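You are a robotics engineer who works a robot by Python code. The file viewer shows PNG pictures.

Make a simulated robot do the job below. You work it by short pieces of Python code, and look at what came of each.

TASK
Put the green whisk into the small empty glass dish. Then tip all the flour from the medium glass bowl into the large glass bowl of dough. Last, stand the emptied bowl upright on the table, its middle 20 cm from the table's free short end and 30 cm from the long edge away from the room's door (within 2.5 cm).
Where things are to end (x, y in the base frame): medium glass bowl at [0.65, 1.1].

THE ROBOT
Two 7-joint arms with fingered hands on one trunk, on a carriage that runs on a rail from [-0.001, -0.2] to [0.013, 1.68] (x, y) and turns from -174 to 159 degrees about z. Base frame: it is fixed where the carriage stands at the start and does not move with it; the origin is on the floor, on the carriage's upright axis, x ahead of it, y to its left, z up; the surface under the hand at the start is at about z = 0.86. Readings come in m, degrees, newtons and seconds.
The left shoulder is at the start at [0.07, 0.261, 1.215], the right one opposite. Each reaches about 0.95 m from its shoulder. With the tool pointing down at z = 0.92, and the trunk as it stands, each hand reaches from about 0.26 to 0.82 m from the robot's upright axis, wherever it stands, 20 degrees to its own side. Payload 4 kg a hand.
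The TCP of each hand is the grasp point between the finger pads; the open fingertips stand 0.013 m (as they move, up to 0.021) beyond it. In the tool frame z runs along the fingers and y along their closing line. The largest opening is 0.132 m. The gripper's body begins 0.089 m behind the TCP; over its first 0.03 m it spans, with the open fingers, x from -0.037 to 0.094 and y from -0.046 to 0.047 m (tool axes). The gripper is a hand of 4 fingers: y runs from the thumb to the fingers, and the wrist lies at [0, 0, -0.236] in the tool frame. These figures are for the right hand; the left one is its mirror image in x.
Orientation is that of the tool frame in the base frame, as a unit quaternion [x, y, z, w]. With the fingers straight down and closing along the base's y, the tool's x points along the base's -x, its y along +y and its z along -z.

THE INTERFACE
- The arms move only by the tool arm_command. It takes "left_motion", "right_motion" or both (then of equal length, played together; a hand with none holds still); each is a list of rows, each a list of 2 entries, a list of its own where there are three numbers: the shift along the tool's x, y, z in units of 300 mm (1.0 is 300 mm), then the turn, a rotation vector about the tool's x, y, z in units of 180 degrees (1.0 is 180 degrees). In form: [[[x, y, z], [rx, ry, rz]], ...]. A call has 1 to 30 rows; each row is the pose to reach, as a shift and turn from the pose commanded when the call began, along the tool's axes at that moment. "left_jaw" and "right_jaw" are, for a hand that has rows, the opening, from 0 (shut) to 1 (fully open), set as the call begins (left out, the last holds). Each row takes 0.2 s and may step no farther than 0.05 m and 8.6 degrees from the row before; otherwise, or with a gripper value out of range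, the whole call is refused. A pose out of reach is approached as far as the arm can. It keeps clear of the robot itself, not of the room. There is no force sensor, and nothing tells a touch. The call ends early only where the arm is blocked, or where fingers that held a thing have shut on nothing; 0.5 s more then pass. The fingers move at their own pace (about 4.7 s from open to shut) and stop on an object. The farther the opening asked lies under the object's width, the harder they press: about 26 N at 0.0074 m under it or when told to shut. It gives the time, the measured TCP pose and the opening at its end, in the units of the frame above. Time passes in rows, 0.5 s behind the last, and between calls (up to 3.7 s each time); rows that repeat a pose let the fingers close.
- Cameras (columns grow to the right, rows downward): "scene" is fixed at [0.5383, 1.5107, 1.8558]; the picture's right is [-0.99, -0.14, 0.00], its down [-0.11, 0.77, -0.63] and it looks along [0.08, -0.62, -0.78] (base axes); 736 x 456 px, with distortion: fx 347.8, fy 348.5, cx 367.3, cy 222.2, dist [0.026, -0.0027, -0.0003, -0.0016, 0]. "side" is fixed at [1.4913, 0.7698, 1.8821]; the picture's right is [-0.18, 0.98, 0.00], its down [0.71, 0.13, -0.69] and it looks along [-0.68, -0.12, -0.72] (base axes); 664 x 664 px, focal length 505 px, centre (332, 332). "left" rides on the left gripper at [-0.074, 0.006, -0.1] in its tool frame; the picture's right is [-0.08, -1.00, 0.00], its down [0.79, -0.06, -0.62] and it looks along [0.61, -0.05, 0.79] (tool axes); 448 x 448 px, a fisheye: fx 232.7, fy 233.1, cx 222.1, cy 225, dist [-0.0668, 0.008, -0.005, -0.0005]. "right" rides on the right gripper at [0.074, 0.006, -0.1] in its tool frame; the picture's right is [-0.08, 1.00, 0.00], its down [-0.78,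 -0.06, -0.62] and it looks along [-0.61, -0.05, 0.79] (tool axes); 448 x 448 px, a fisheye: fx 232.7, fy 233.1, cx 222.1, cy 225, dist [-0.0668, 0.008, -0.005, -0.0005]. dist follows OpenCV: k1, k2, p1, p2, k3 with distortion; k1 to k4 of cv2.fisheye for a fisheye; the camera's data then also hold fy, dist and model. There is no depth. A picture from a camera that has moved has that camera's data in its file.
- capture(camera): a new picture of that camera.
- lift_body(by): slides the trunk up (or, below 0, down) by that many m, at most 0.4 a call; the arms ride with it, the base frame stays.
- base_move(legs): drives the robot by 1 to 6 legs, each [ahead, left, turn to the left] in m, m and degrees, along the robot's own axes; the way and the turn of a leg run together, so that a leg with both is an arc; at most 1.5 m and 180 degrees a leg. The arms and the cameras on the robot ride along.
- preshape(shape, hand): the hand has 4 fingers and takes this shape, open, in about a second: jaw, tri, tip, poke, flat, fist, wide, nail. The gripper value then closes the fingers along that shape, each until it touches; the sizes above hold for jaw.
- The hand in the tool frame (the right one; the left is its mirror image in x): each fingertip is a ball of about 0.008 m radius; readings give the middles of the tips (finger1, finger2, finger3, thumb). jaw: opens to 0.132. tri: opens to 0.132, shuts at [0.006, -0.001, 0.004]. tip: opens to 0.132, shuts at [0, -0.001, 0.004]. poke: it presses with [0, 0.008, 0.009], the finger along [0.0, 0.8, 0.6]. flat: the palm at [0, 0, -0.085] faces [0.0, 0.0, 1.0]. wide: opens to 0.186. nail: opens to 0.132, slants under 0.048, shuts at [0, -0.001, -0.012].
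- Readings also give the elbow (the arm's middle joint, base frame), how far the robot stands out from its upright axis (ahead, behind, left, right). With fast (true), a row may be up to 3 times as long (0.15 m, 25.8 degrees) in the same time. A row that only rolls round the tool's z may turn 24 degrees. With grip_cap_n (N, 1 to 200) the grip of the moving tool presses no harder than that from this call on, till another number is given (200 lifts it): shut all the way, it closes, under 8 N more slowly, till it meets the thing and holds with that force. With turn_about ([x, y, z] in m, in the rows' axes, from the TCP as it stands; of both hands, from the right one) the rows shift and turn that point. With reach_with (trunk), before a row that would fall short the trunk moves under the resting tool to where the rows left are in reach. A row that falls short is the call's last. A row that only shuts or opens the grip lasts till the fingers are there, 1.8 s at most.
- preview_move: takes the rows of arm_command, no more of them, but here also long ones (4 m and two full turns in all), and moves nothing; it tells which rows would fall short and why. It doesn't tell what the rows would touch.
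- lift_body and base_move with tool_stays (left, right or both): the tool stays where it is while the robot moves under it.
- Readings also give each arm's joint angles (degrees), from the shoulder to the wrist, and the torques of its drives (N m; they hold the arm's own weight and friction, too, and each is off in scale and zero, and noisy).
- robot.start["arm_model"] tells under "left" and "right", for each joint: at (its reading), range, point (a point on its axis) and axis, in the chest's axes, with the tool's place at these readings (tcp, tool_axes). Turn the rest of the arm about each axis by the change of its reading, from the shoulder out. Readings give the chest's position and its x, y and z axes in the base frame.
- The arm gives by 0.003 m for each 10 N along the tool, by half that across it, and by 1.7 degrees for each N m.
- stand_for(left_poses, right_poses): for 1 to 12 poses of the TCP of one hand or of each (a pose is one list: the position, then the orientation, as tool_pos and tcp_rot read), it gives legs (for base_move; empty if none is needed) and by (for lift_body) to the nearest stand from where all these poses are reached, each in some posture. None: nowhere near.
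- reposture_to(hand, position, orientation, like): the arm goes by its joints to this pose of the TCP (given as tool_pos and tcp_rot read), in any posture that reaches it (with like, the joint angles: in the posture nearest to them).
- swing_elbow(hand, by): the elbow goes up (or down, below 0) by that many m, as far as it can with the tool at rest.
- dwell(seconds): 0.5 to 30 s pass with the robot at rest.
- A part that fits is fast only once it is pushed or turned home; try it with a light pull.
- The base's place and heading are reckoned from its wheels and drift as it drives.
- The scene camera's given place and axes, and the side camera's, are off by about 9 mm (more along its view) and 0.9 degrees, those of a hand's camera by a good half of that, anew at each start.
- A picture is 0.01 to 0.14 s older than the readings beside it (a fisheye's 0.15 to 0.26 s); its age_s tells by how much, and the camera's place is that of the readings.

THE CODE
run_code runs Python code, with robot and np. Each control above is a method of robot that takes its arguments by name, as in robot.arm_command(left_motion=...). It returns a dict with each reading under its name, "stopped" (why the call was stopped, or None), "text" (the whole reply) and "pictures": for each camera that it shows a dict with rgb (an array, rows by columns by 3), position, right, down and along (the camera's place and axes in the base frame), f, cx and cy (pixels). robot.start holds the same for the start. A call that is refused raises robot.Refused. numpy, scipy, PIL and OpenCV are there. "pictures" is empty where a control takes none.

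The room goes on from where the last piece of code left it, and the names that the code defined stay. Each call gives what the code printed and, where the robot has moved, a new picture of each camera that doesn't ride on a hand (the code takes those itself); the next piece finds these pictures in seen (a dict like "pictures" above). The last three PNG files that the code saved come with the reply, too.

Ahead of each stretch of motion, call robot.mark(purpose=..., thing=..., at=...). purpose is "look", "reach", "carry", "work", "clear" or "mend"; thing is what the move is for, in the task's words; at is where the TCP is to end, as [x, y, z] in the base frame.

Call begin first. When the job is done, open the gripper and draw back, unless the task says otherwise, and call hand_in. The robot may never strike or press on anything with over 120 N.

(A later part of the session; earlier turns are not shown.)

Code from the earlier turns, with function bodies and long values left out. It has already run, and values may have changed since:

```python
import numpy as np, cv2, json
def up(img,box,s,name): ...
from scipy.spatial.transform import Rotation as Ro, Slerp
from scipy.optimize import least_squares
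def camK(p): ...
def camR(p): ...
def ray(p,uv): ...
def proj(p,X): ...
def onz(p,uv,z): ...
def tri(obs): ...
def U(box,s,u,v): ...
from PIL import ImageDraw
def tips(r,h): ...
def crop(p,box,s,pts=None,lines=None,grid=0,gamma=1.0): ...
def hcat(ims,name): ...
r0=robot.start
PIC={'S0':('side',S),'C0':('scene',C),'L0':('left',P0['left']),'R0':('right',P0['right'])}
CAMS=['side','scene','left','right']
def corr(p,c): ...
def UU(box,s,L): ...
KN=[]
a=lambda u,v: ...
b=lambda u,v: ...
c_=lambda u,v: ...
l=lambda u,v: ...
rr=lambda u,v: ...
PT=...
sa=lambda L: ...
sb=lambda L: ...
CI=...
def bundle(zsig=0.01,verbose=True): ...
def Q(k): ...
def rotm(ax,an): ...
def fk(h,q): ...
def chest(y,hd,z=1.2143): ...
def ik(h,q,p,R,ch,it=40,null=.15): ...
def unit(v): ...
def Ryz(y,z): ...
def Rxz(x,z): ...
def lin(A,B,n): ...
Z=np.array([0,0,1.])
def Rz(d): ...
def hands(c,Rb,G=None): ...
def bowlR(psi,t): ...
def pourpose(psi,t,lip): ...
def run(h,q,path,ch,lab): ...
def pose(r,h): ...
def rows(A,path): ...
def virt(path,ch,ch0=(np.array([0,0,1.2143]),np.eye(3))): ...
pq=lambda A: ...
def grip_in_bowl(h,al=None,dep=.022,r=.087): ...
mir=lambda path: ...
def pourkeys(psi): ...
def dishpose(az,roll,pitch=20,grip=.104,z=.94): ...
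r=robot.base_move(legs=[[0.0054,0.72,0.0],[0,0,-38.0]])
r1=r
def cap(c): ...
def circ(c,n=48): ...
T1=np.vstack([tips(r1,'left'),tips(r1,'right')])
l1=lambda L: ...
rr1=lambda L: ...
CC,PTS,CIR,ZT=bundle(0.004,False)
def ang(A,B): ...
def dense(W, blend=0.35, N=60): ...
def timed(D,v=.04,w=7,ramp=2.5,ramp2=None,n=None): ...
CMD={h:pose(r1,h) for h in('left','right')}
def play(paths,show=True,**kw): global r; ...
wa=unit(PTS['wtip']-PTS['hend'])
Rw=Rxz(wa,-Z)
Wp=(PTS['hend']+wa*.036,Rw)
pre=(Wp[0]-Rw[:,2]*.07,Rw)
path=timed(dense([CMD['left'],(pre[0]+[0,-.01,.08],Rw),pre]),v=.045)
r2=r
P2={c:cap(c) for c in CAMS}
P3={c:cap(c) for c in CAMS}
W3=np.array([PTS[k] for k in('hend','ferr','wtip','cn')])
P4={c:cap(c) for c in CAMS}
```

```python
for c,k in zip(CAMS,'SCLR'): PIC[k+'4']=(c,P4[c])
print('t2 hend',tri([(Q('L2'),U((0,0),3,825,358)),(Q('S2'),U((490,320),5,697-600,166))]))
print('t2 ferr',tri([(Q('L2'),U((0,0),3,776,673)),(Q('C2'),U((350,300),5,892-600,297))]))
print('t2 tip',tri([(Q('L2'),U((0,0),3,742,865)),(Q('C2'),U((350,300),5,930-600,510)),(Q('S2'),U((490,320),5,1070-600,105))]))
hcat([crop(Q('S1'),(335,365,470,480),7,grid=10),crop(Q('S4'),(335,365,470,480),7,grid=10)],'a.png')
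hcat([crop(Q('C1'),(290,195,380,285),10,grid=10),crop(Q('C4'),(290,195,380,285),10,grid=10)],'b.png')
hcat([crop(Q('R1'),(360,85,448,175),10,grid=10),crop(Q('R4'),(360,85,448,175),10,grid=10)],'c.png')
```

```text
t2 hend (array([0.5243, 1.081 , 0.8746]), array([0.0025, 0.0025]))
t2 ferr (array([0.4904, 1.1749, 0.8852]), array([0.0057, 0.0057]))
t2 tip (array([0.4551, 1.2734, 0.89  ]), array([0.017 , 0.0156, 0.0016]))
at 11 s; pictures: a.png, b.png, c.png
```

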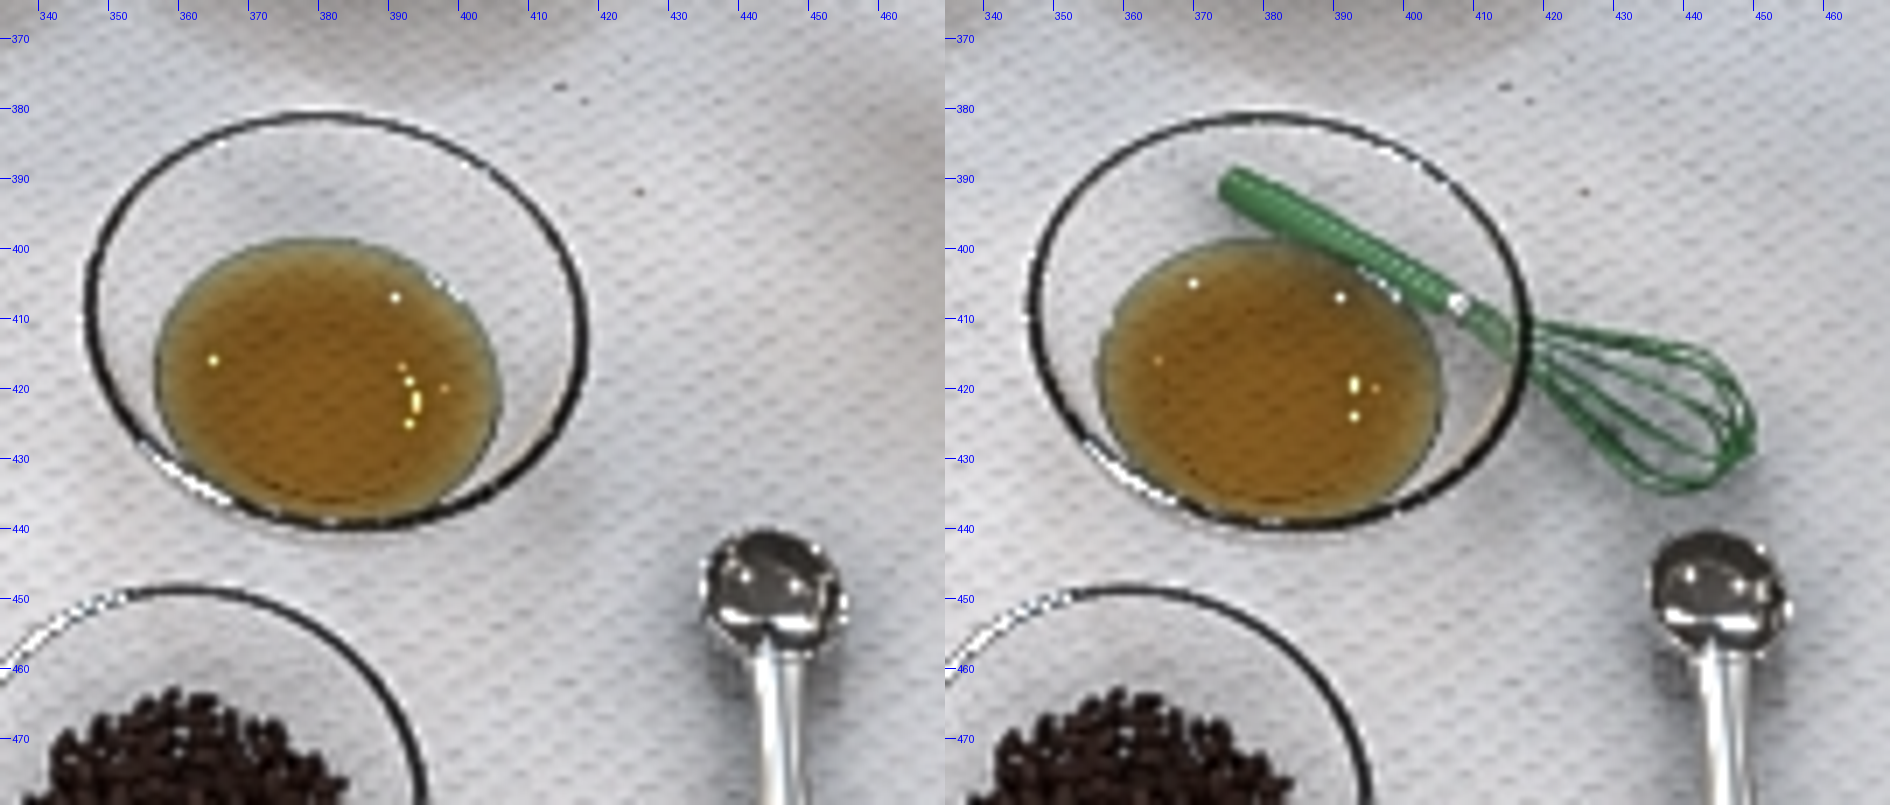

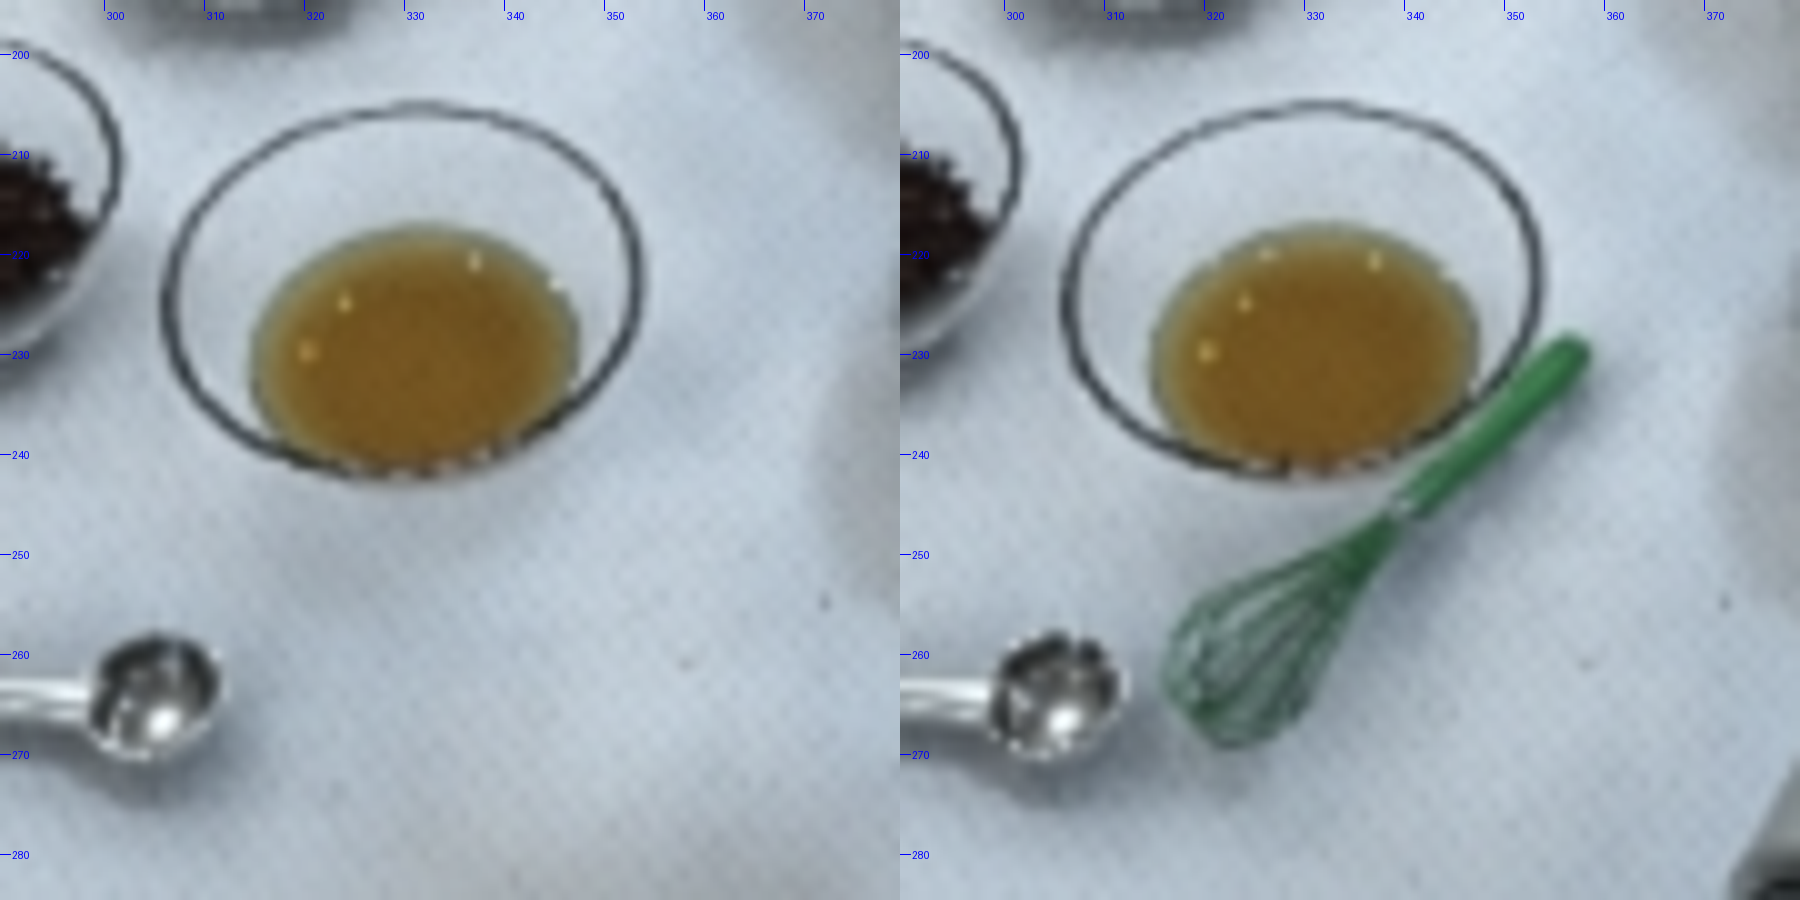

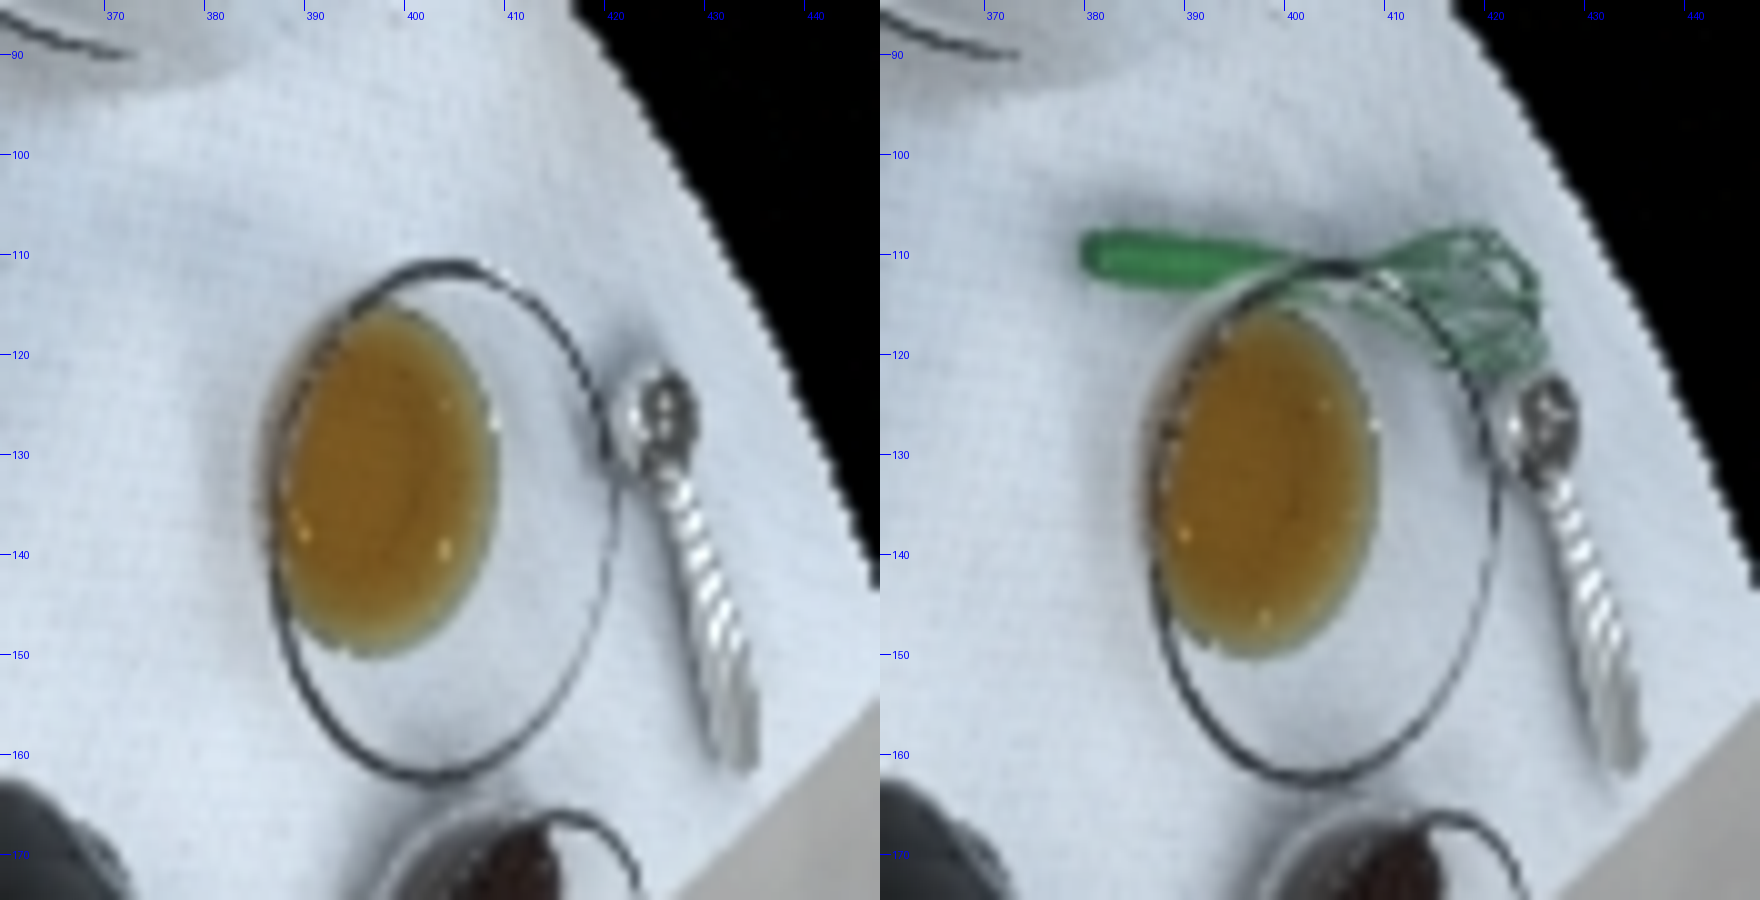

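```python
s4=lambda u,v:U((335,365),7,u-945,v);c4=lambda u,v:U((290,195),10,u-900,v);r4=lambda u,v:U((360,85),10,u-880,v)
he=tri([(Q('S4'),s4(1230,182)),(Q('C4'),c4(1575,350)),(Q('R4'),r4(1090,256))]);print(he)
fe=tri([(Q('S4'),s4(1457,304)),(Q('C4'),c4(1402,508))]);print(fe)
te=tri([(Q('S4'),s4(1735,448)),(Q('C4'),c4(1185,705))]);print(te)
def fitcirc(obs,x0):
    def f(x):
        return np.concatenate([np.linalg.norm(onz(p,uv,x[2]).reshape(-1,3)[:,:2]-x[:2],axis=1)-x[3] for p,uv in obs])
    s=least_squares(f,x0);return s.x,np.sqrt((s.fun**2).mean())
oil=fitcirc([(Q('S1'),UU((335,365),7,[(90,305),(125,205),(210,140),(315,117),(430,140),(530,215),(581,330),(545,445),(470,502),(360,524),(230,500),(125,415)])),
 (Q('C1'),UU((290,195),10,[(169,300),(205,200),(300,130),(420,106),(540,135),(620,210),(636,290),(590,385),(500,450),(390,474),(270,450),(195,385)])),
 (Q('R1'),UU((360,85),10,[(445,268),(360,310),(295,440),(275,600),(310,710),(430,779),(560,700),(612,520),(590,380)]))],[.78,.77,.93,.08]);print('oil',oil)
oils=fitcirc([(Q('S1'),UU((335,365),7,[(153,375),(185,290),(250,248),(325,238),(430,270),(490,345),(500,400)])),
 (Q('C1'),UU((290,195),10,[(250,370),(285,285),(350,238),(425,222),(510,245),(565,295),(579,350)]))],[.78,.77,.88,.06]);print('oil surf',oils)
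he,fe,te=he[0],fe[0],te[0];oil=oil[0]
wa=unit(te-he);print(wa,np.degrees(np.arctan2(wa[1],wa[0])),np.linalg.norm(te-he))
for s in np.arange(0,.21,.02):
    p=he+wa*s;print(round(s,2),p,np.linalg.norm(p[:2]-oil[:2]).round(4),np.linalg.norm(p[:2]-CIR['med'][:2]).round(4))
```

```text
(array([0.711 , 0.7413, 0.8679]), array([0.0006, 0.0005, 0.001 ]))
(array([0.7566, 0.8261, 0.8782]), array([0.0004, 0.0004]))
(array([0.8079, 0.9212, 0.8912]), array([0.0017, 0.0017]))
oil (array([0.8016, 0.7664, 0.9214, 0.0817]), np.float64(0.0010628502055787677))
oil surf (array([0.8007, 0.7659, 0.8824, 0.0585]), np.float64(0.0005565229034211996))
[0.4712 0.8747 0.1135] 61.687815414935145 0.20568786949282836
0.0 [0.711  0.7413 0.8679] 0.094 0.1818
0.02 [0.7204 0.7588 0.8701] 0.0815 0.1914
0.04 [0.7299 0.7763 0.8724] 0.0724 0.2025
0.06 [0.7393 0.7938 0.8747] 0.068 0.2149
0.08 [0.7487 0.8113 0.8769] 0.0693 0.2284
0.1 [0.7581 0.8288 0.8792] 0.076 0.2427
0.12 [0.7676 0.8463 0.8815] 0.0868 0.2578
0.14 [0.777  0.8637 0.8837] 0.1004 0.2735
0.16 [0.7864 0.8812 0.886 ] 0.1158 0.2897
0.18 [0.7958 0.8987 0.8883] 0.1324 0.3063
0.2 [0.8053 0.9162 0.8906] 0.1498 0.3233
at 11 s; pictures: none, as the robot has not moved
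```

```python
def intool(p,A,uv,xp):
    o=A[1].T@(np.array(p['position'])-A[0]);d=A[1].T@ray(p,uv)[0];return o+d*(xp-o[0])/d[0]
A2=pose(r2,'left')
for n,uv,xp in[('DIP',(383,498),-.0335),('PIP',(247,607),-.034),('tIP',(893,655),-.012),('tMCP',(1033,780),-.012)]: print(n,intool(Q('L2'),A2,U((0,0),3,*uv),xp))
A0=pose(r0,'left')
for n,uv,xp in[('DIP',(328,685),-.0335),('PIP',(267,828),-.034),('tIP',(1388,892),-.012),('tMCP',(1394,1046),-.012)]: print('open',n,intool(Q('L0'),A0,U((0,0),4,*uv),xp))
print('scoop',tri([(Q('S4'),s4(1715,585)),(Q('C4'),c4(1055,690))]))
hcat([crop(Q('S4'),(500,245,630,370),7,tips(r2,'left'),gamma=.7),crop(Q('C4'),(355,250,440,355),8,tips(r2,'left'),gamma=.7)],'a.png')
```

```text
DIP [-0.0335  0.0428 -0.0224]
PIP [-0.034   0.0495 -0.0524]
tIP [-0.012  -0.0364 -0.0227]
tMCP [-0.012  -0.0519 -0.0504]
open DIP [-0.0335  0.0658 -0.025 ]
open PIP [-0.034   0.0555 -0.0541]
open tIP [-0.012  -0.0675 -0.0214]
open tMCP [-0.012  -0.0549 -0.05  ]
scoop (array([0.8548, 0.9169, 0.8823]), array([0.0008, 0.0008]))
at 11 s; pictures: a.png
```

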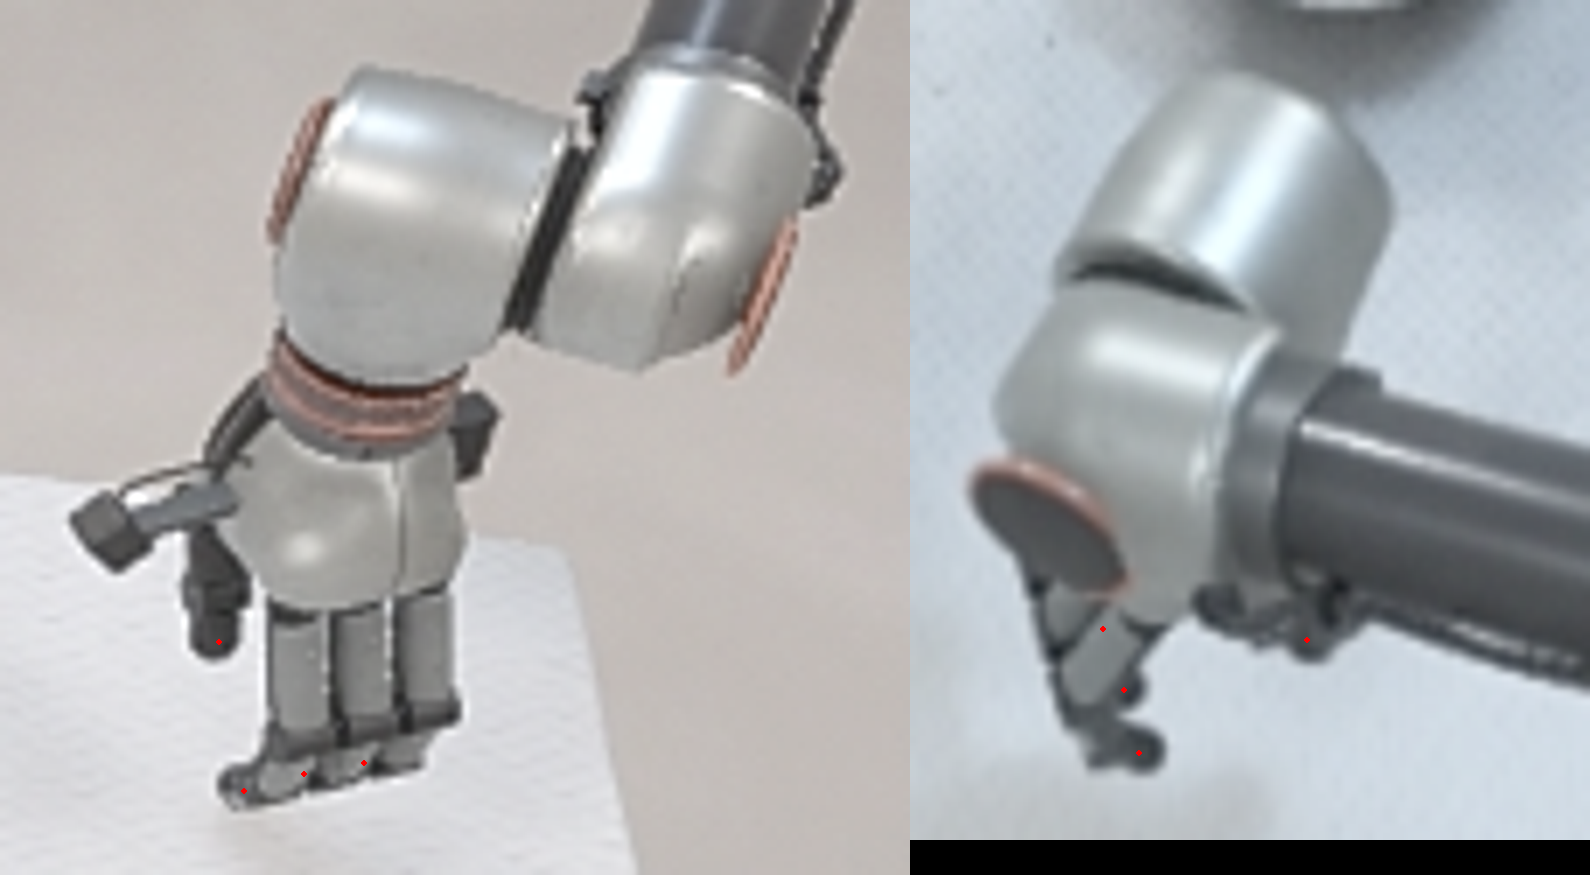

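```python
def caps(a,b,r,r2=None,n=None):
    a=np.array(a,float);b=np.array(b,float);n=n or max(2,int(np.linalg.norm(b-a)/(.5*r))+1);t=np.linspace(0,1,n)
    return np.c_[a+np.outer(t,b-a),r+((r2 or r)-r)*t]
def shell(c,rb,n=72,th=.003):
    o=[]
    for t in np.linspace(0,1,8):
        z=ZT+(c[2]-ZT)*t-th;rr_=rb+(c[3]-th-rb)*np.sin(t*1.35)**.7/np.sin(1.35)**.7;o.append(np.c_[circ([c[0],c[1],z,rr_],n),np.full(n,th)])
    return np.vstack(o)
OB={'mixer':np.vstack([caps([.522,.235,.903],[.538,.362,1.012],.046,.04),caps([.52,.205,.95],[.52,.205,.995],.02),caps([.52,.205,.995],[.534,.32,1.075],.023),caps([.534,.32,1.075],[.537,.35,1.03],.023)]),
'big':shell(CIR['bigout'],.055,140),'med':shell(CIR['medout'],.04,100),'oil':shell(oil+[0,0,.002,.003],.035,90),'dish':shell(CIR['dish']+[0,0,.002,.003],.035),
'jar':caps([.711,.034,.87],[.711,.034,.945],.024),'scoop':np.vstack([caps([.855,.917,.875],[.855,.917,.876],.023),caps([.87,.92,.868],[1.03,.95,.868],.012)]),
'nuts':shell([.89,.54,.922,.085],.035)}
def handmodel(h,w):
    s=-1 if h=='left' else 1;t=w/2+.008;o=[]
    for x in(-.023,0,.023):
        J=[(x,t,.005),(x,.0255+.55*t,-.02),(x,.045+.14*t,-.053),(x,.022,-.10)]
        o+=[caps(J[0],J[1],.008,.0095),caps(J[1],J[2],.0095,.011),caps(J[2],J[3],.0115)]
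    J=[(0,-t-.002,.004),(0,-.0135-.74*t,-.021),(0,-.049-.08*t,-.05),(0,-.025,-.10)]
    o+=[caps(J[0],J[1],.009,.01),caps(J[1],J[2],.01,.012),caps(J[2],J[3],.013)]
    o+=[caps([0,0,-.13],[0,0,-.236],.045),caps([s*.08,.006,-.108],[s*.08,.006,-.109],.017),caps([s*.08,.006,-.112],[s*.04,0,-.14],.012)]
    return np.vstack(o)
def armmodel(h,A,q,ch,w):
    H=handmodel(h,w);H=np.c_[H[:,:3]@A[1].T+A[0],H[:,3]]
    _,_,P,X=fk(h,q);P=P@ch[1].T+ch[0];X=X@ch[1].T
    F=P[4]+X[4]*((P[5]-P[4])@X[4]);u=unit(F-P[5])
    return H,np.vstack([caps(P[5],F+u*.01,.048),caps(F,P[4],.038,.05),caps(P[4],P[3],.055,.08),caps(P[3],P[2],.05)])
def clear(M,skip=()):
    o={'table':min([m[2]-m[3]-ZT for m in M if m[0]+m[3]*.7>.34 and m[1]-m[3]*.7<1.3]+[9])}
    for n,O in OB.items():
        if n in skip: continue
        o[n]=(np.linalg.norm(M[:,None,:3]-O[None,:,:3],axis=2)-M[:,3:]-O[None,:,3]).min()
    return o
def chr_(r): return np.array(r['chest position']),np.array(r['chest axes']).T
def check(h,path,w,q=None,ch=None,skip=(),extra=None,thr=.05):
    q=np.radians(r[h+'_joint angles']) if q is None else q;ch=ch or chr_(r);best={};mg=99;er=0
    for i,A in enumerate(path):
        q,e,m,P=ik(h,q,*A,ch,it=14,null=.05);mg=min(mg,m);er=max(er,e)
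        Ms=list(zip(('hand','arm'),armmodel(h,A,q,ch,w)))
        if extra is not None: Ms.append(('load',np.c_[extra[:,:3]@A[1].T+A[0],extra[:,3]]))
        for nm,M in Ms:
            for k,v in clear(M,skip).items():
                if v<best.get((nm,k),(thr,0))[0]: best[(nm,k)]=(round(float(v),4),i)
    print(h,'ikerr %.4f margin %.0f'%(er,mg),np.degrees(q).round(),best);return q
def drawsph(p,box,s,M):
    im=crop(p,box,s);d=ImageDraw.Draw(im)
    for m in M:
        uv=proj(p,m[:3])[0];v=unit(np.cross(m[:3]-p['position'],p['down']));rp=np.linalg.norm(proj(p,m[:3]+v*m[3])[0]-uv)*s
        u,v=(uv-box[:2]+.5)*s-.5;d.ellipse([u-rp,v-rp,u+rp,v+rp],outline='red')
    return im
hcat([drawsph(Q('S4'),(180,240,280,340),6,OB['mixer'][::2]),drawsph(Q('R4'),(170,110,290,210),6,OB['mixer'][::2]),drawsph(Q('C4'),(390,100,440,160),10,OB['mixer'][::2])],'a.png')
M=np.vstack(armmodel('left',A2,np.radians(r2['left_joint angles']),chr_(r2),.047))
hcat([drawsph(Q('S4'),(480,120,664,380),4,M[::3]),drawsph(Q('C4'),(350,230,620,400),4,M[::3])],'b.png')
```

```text
at 11 s; pictures: a.png, b.png
```

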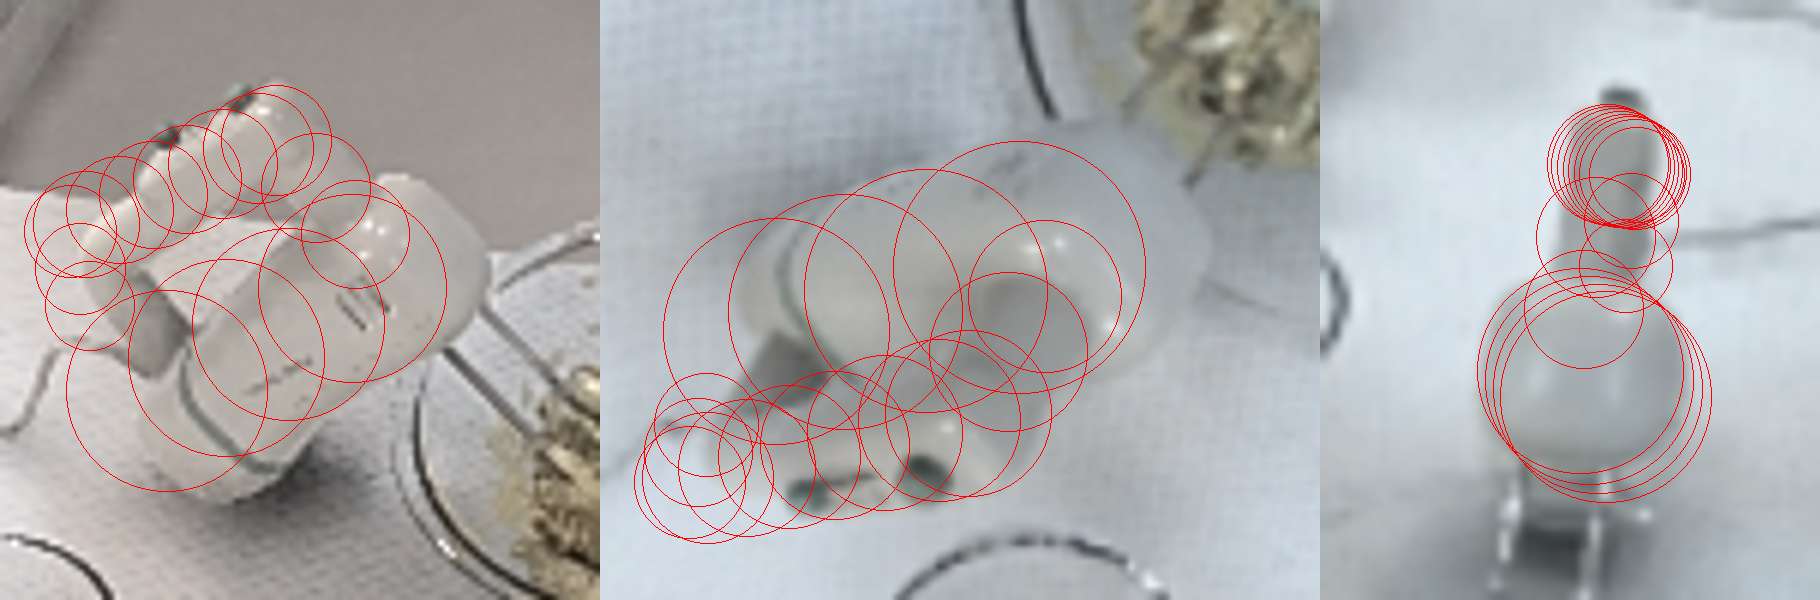

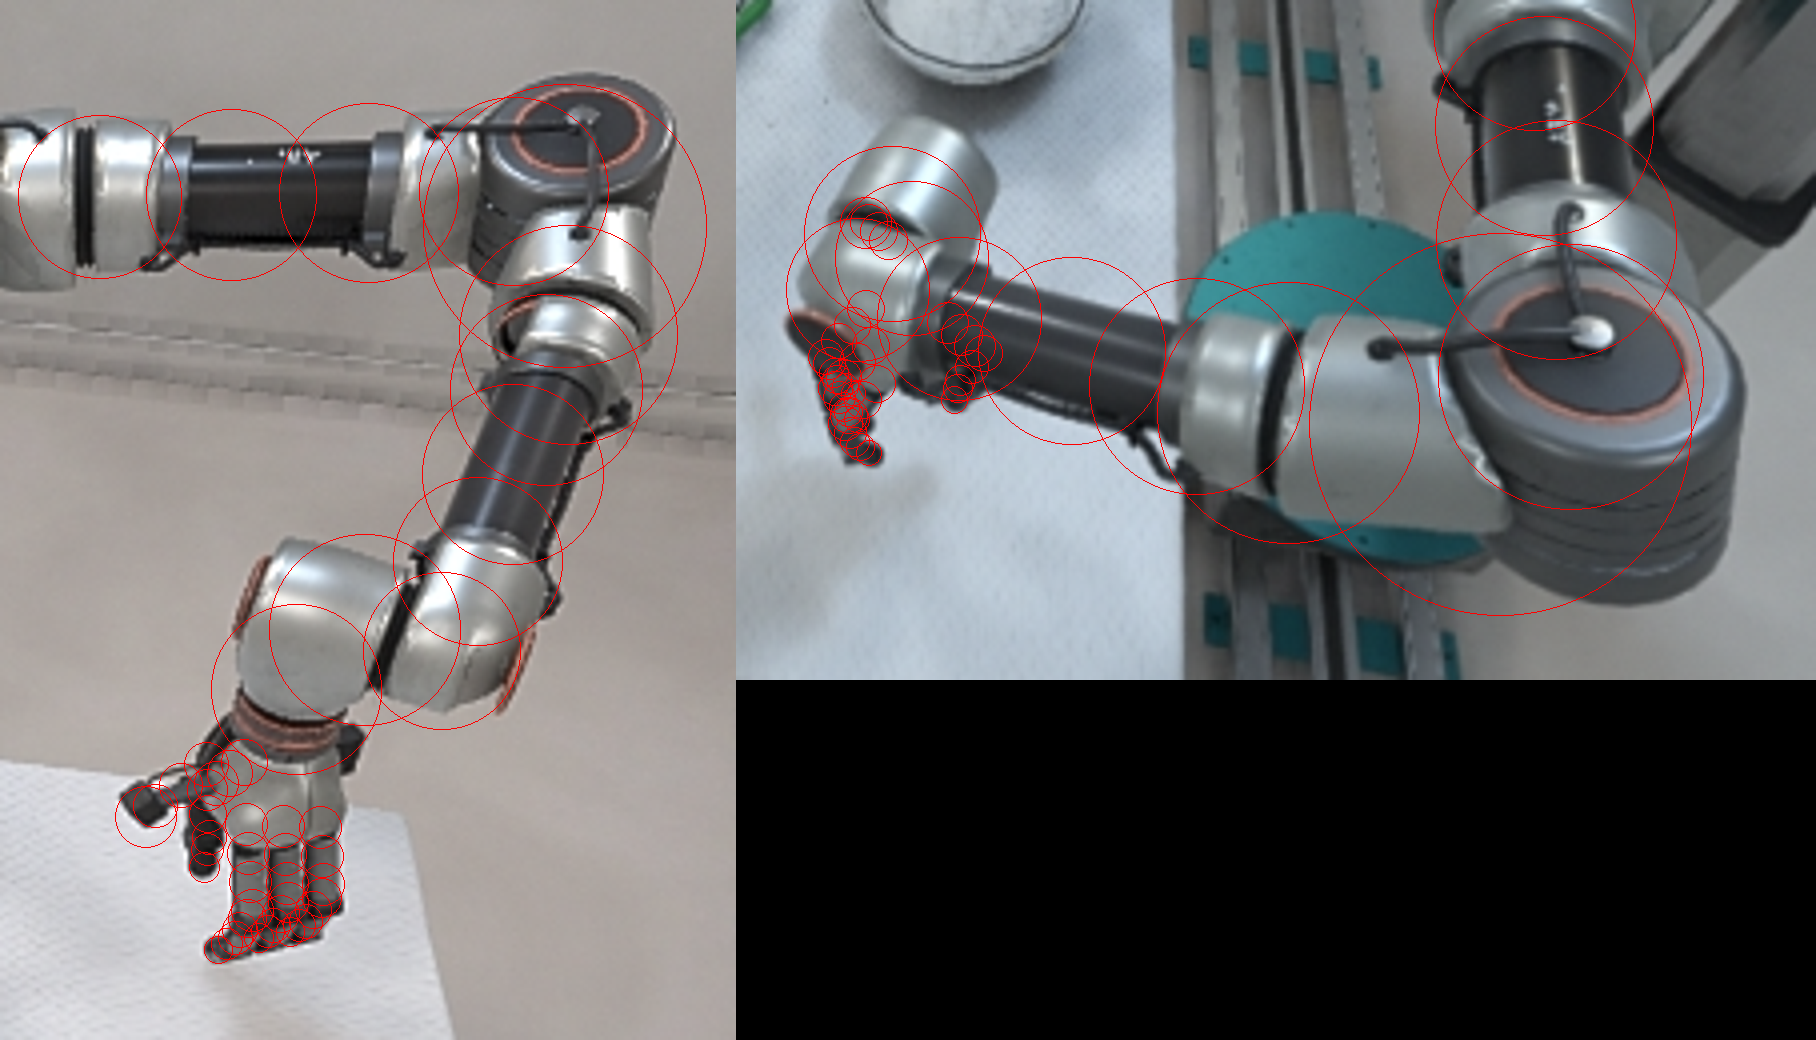

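```python
OB['mixer']=np.vstack([caps([.525,.25,.9],[.54,.385,1.016],.045,.042),caps([.52,.225,.95],[.52,.215,.995],.02),caps([.52,.215,.995],[.534,.32,1.075],.023),caps([.534,.32,1.075],[.537,.35,1.03],.023)])
def wframe(he,wa): return (he,Rxz(wa,Z))   # x along whisk to head, z up
def mul(A,B): return (A[0]+A[1]@B[0],A[1]@B[1])
def inv(A): return (-A[1].T@A[0],A[1].T)
def sh(A,d): return (A[0]+np.array(d,float),A[1])
def back(A,d): return (A[0]-A[1][:,2]*d,A[1])
WM=np.vstack([caps([.005,0,0],[.09,0,0],.009,.006),caps([.1,0,0],[.177,0,0],.005,.025)])
def tf(A,M): return np.c_[M[:,:3]@A[1].T+A[0],M[:,3]]
W0=wframe(he,wa);hz=unit(wa*[1,1,0]);lat=np.cross(Z,hz)
Rg=Ryz(lat,-Z*np.cos(.14)-hz*np.sin(.14))
G1=(he+wa*.171-Rg[:,2]*.003,Rg)
TW1=mul(inv(G1),W0)
W1=(np.array([.705,.885,he[2]]),Rz(38)@W0[1])
G1b=mul(W1,inv(TW1))
R2=Rxz(-W1[1][:,0],-Z);G2=(W1[0]+W1[1][:,0]*.036-R2[:,2]*.002,R2)
pre1=back(G1,.075)
pa=timed(dense([CMD['left'],((CMD['left'][0]+pre1[0])/2+[0,0,.06],lin(CMD['left'],pre1,2)[0][1]),pre1],blend=.5),v=.045,w=8.3)
print(len(pa));q=check('left',pa,.062)
q=check('left',lin(pre1,G1,5),.064,q)
pb=timed(dense([G1,sh(G1,lat*.035+Z*.008),sh(G1b,Z*.008),G1b]),v=.03,w=7)
q=check('left',pb,.048,q,extra=tf(TW1,WM))
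q=check('left',lin(G1b,G2,5),.04,q)
for az,roll in[(203,55),(195,55),(190,50)]:
    D=dishpose(az,roll);D=(D[0],D[1]@Rz(180))
    pl=[sh(G2,Z*.2),sh(D,Z*.14),D]
    check('left',timed(dense([G2]+pl)),.018,q)
    print(robot.preview_move(left_motion=rows(CMD['left'],[pa[len(pa)//2],pre1,G1,G1b,G2]+pl))['text'].split('\nleft fing')[0])
```

```text
18
left ikerr 0.0000 margin 19 [ 60.  75. -52.  65. -92.  95.  -3.] {('hand', 'oil'): (0.0423, 17)}
left ikerr 0.0000 margin 23 [ 55.  74. -59.  64. -89.  84.  -3.] {('hand', 'oil'): (0.0163, 4), ('hand', 'scoop'): (0.0222, 4), ('hand', 'table'): (0.0182, 4)}
left ikerr 0.0000 margin 31 [ 40. 108. -75.  90. -65.  54.  22.] {('hand', 'table'): (0.0182, 9), ('hand', 'oil'): (0.0192, 0), ('hand', 'scoop'): (0.0251, 0), ('load', 'table'): (0.0036, 9), ('load', 'oil'): (0.0004, 0), ('load', 'scoop'): (0.0226, 0)}
left ikerr 0.0000 margin 30 [ 39.  83. -50.  91. -99.  85.  54.] {('hand', 'table'): (0.0025, 4)}
left ikerr 0.0000 margin 4 [  70.   10.  -58.   31. -124.   29.  157.] {('hand', 'table'): (0.0136, 0), ('hand', 'dish'): (0.0156, 25)}
left hand would fall short: row 7, 8 (row 7: joint 7 at its end (1 is at the shoulder); short by 0.017 m and 6.0 degrees; another posture of the arm reaches the last pose; with reach_with the robot looks for a place from which the rows are in reach)
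left ikerr 0.0000 margin 4 [ 71.   4. -54.  14. -95.  27. 118.] {('hand', 'table'): (0.0133, 0), ('hand', 'dish'): (0.0154, 26), ('arm', 'big'): (0.0433, 26)}
left hand would fall short: row 7, 8 (row 7: joint 7 at its end (1 is at the shoulder); short by 0.042 m and 16.0 degrees; another posture of the arm reaches the last pose; with reach_with the robot looks for a place from which the rows are in reach)
left ikerr 0.1282 margin 0 [ 78.  -6. -50.   2. -82.  31.  95.] {('hand', 'table'): (0.0134, 0), ('hand', 'dish'): (0.0146, 26)}
left hand would fall short: row 7, 8 (row 7: joint 7 at its end (1 is at the shoulder); short by 0.061 m and 24.0 degrees; another posture of the arm reaches the last pose; with reach_with the robot looks for a place from which the rows are in reach)
at 11 s; pictures: scene, side
```

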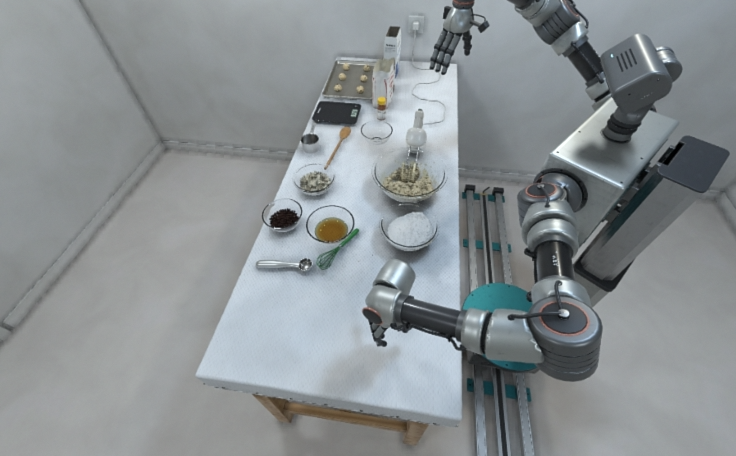

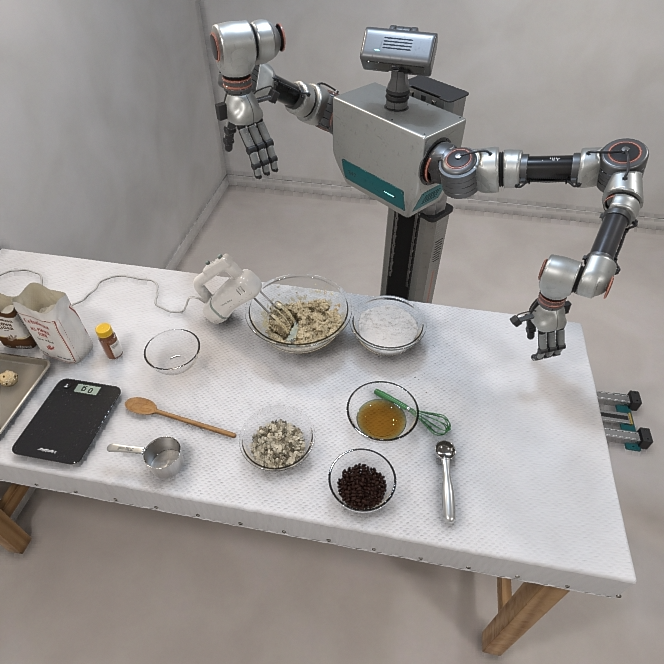

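```python
for az,roll in[(210,55),(216,55),(210,45),(216,45),(203,35),(180,0),(150,0)]:
    D=dishpose(az,roll);D=(D[0],D[1]@Rz(180));print(az,roll)
    pl=[sh(G2,Z*.2),sh(D,Z*.1),D]
    check('left',timed(dense([G2]+pl)),.018,q,thr=.07)
    print(robot.preview_move(left_motion=rows(CMD['left'],[pa[len(pa)//2],pre1,G1,G1b,G2]+pl))['text'].split('\nleft fing')[0])
```

```text
210 55
left ikerr 0.0052 margin 0 [  63.    9.  -39.   44. -154.   40.  171.] {('hand', 'table'): (0.0135, 0), ('hand', 'oil'): (0.0684, 0), ('hand', 'mixer'): (0.0497, 24), ('hand', 'dish'): (0.0154, 24), ('arm', 'mixer'): (0.0465, 24), ('arm', 'big'): (0.032, 24), ('hand', 'big'): (0.052, 24), ('arm', 'med'): (0.0554, 24)}
every row is in reach
216 55
left ikerr 0.0276 margin 0 [  58.    6.  -29.   51. -164.   48.  172.] {('hand', 'table'): (0.0137, 0), ('hand', 'oil'): (0.0684, 0), ('arm', 'big'): (0.0091, 24), ('arm', 'med'): (0.0301, 24), ('hand', 'mixer'): (0.0306, 24), ('hand', 'dish'): (0.0154, 24), ('arm', 'mixer'): (0.0284, 24), ('hand', 'big'): (0.0459, 24)}
every row is in reach
210 45
left ikerr 0.0149 margin 0 [  71.    6.  -47.   33. -149.   47.  172.] {('hand', 'table'): (0.0135, 0), ('hand', 'oil'): (0.0684, 0), ('hand', 'dish'): (0.0138, 24), ('hand', 'mixer'): (0.0651, 24), ('arm', 'mixer'): (0.0619, 24)}
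left hand would fall short: row 7, 8 (row 7: joint 7 at its end (1 is at the shoulder); short by 0.006 m and 2.0 degrees; another posture of the arm reaches the last pose; with reach_with the robot looks for a place from which the rows are in reach)
216 45
left ikerr 0.0281 margin 0 [  65.    4.  -33.   41. -164.   55.  172.] {('hand', 'table'): (0.0136, 0), ('hand', 'oil'): (0.0684, 0), ('arm', 'big'): (0.0447, 24), ('hand', 'dish'): (0.0138, 24), ('arm', 'mixer'): (0.0488, 24), ('hand', 'mixer'): (0.0511, 24), ('arm', 'med'): (0.0661, 24)}
every row is in reach
203 35
left ikerr 0.0590 margin 0 [  77.   -4.  -14.   13. -164.   50.  153.] {('hand', 'table'): (0.0137, 0), ('hand', 'oil'): (0.0684, 0), ('hand', 'dish'): (0.0122, 24)}
left hand would fall short: row 7, 8 (row 7: joint 7 at its end (1 is at the shoulder); short by 0.042 m and 16.0 degrees; the last pose is in reach with the trunk moved by -0.05 m; with reach_with the robot looks for a place from which the rows are in reach)
180 0
left ikerr 0.4417 margin 0 [  89.  -11.   31.   13. -164.   83.  133.] {('hand', 'table'): (0.0137, 0), ('hand', 'oil'): (0.0684, 0), ('hand', 'dish'): (0.0083, 25)}
left hand would fall short: row 7, 8 (row 7: joint 4 at its end (1 is at the shoulder); short by 0.248 m and 96.0 degrees; no clear posture reaches the last pose from here; with reach_with the robot looks for a place from which the rows are in reach)
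150 0
left ikerr 0.4232 margin -0 [  91.  -11.   36.    2. -164.   69.  103.] {('hand', 'table'): (0.0133, 0), ('hand', 'oil'): (0.0684, 0), ('hand', 'dish'): (0.0081, 27)}
left hand would fall short: row 7, 8 (row 7: joint 4 at its end (1 is at the shoulder); short by 0.243 m and 97.0 degrees; no clear posture reaches the last pose from here; with reach_with the robot looks for a place from which the rows are in reach)
at 11 s; pictures: scene, side
```

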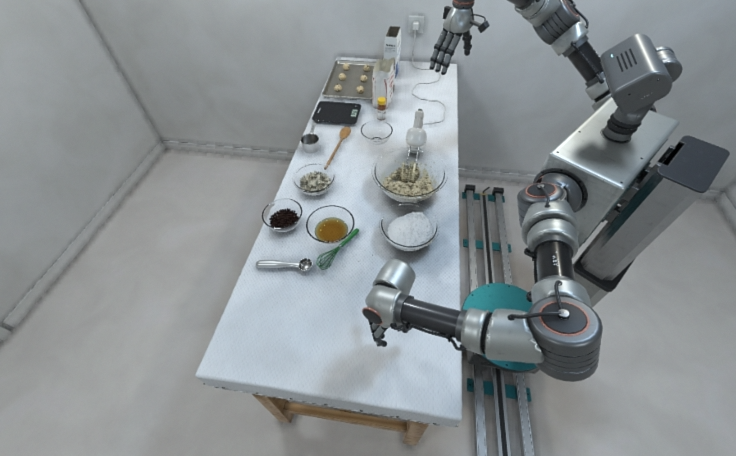

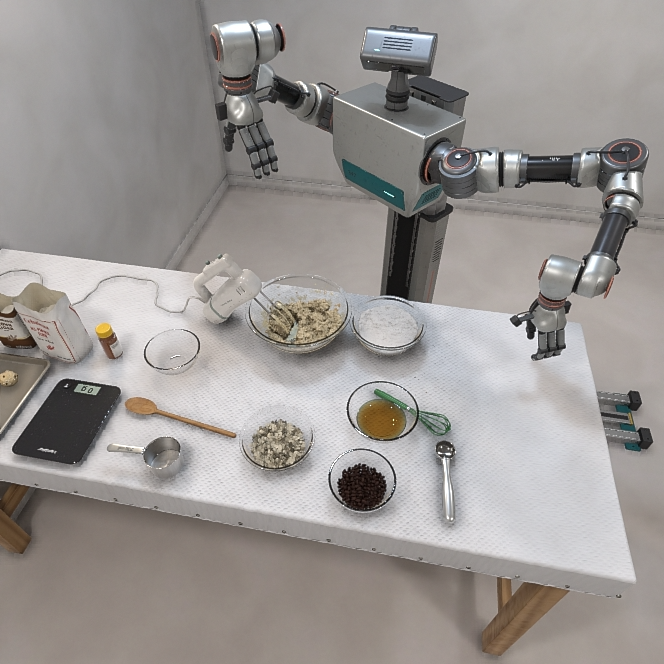

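```python
robot.mark(purpose='mend',thing='green whisk',at=G1[0].tolist())
play({'left':pa},left_jaw=0.5)
def snap(n):
    P={c:cap(c) for c in CAMS}
    for c,k in zip(CAMS,'SCLR'): PIC[k+str(n)]=(c,P[c])
r5=r;snap(5)
crop(Q('L5'),(0,0,448,448),3,np.vstack([he,fe,te,tips(r,'left')]),[circ(oil,90),circ(CIR['med'],90)]).save('a.png')
```

```text
left n 18 pos [0.7967 0.8963 0.9656] err [-0.0001 -0.0041  0.0011] 0.43 grip 0.0655 q [66.1, 75.8, -61.4, 65.0, -89.3, 92.7, -3.0] elbow [0.5271, 1.0962, 1.1828] tau [14.73, 7.83, 8.18, 0.53, 1.02, 0.22, 0.05]
t 14.6 stopped None chest [0.0059, 0.7206, 1.2153] ["left joints allow a turn about the tool's z of"]
at 15 s; pictures: scene, side, a.png
```

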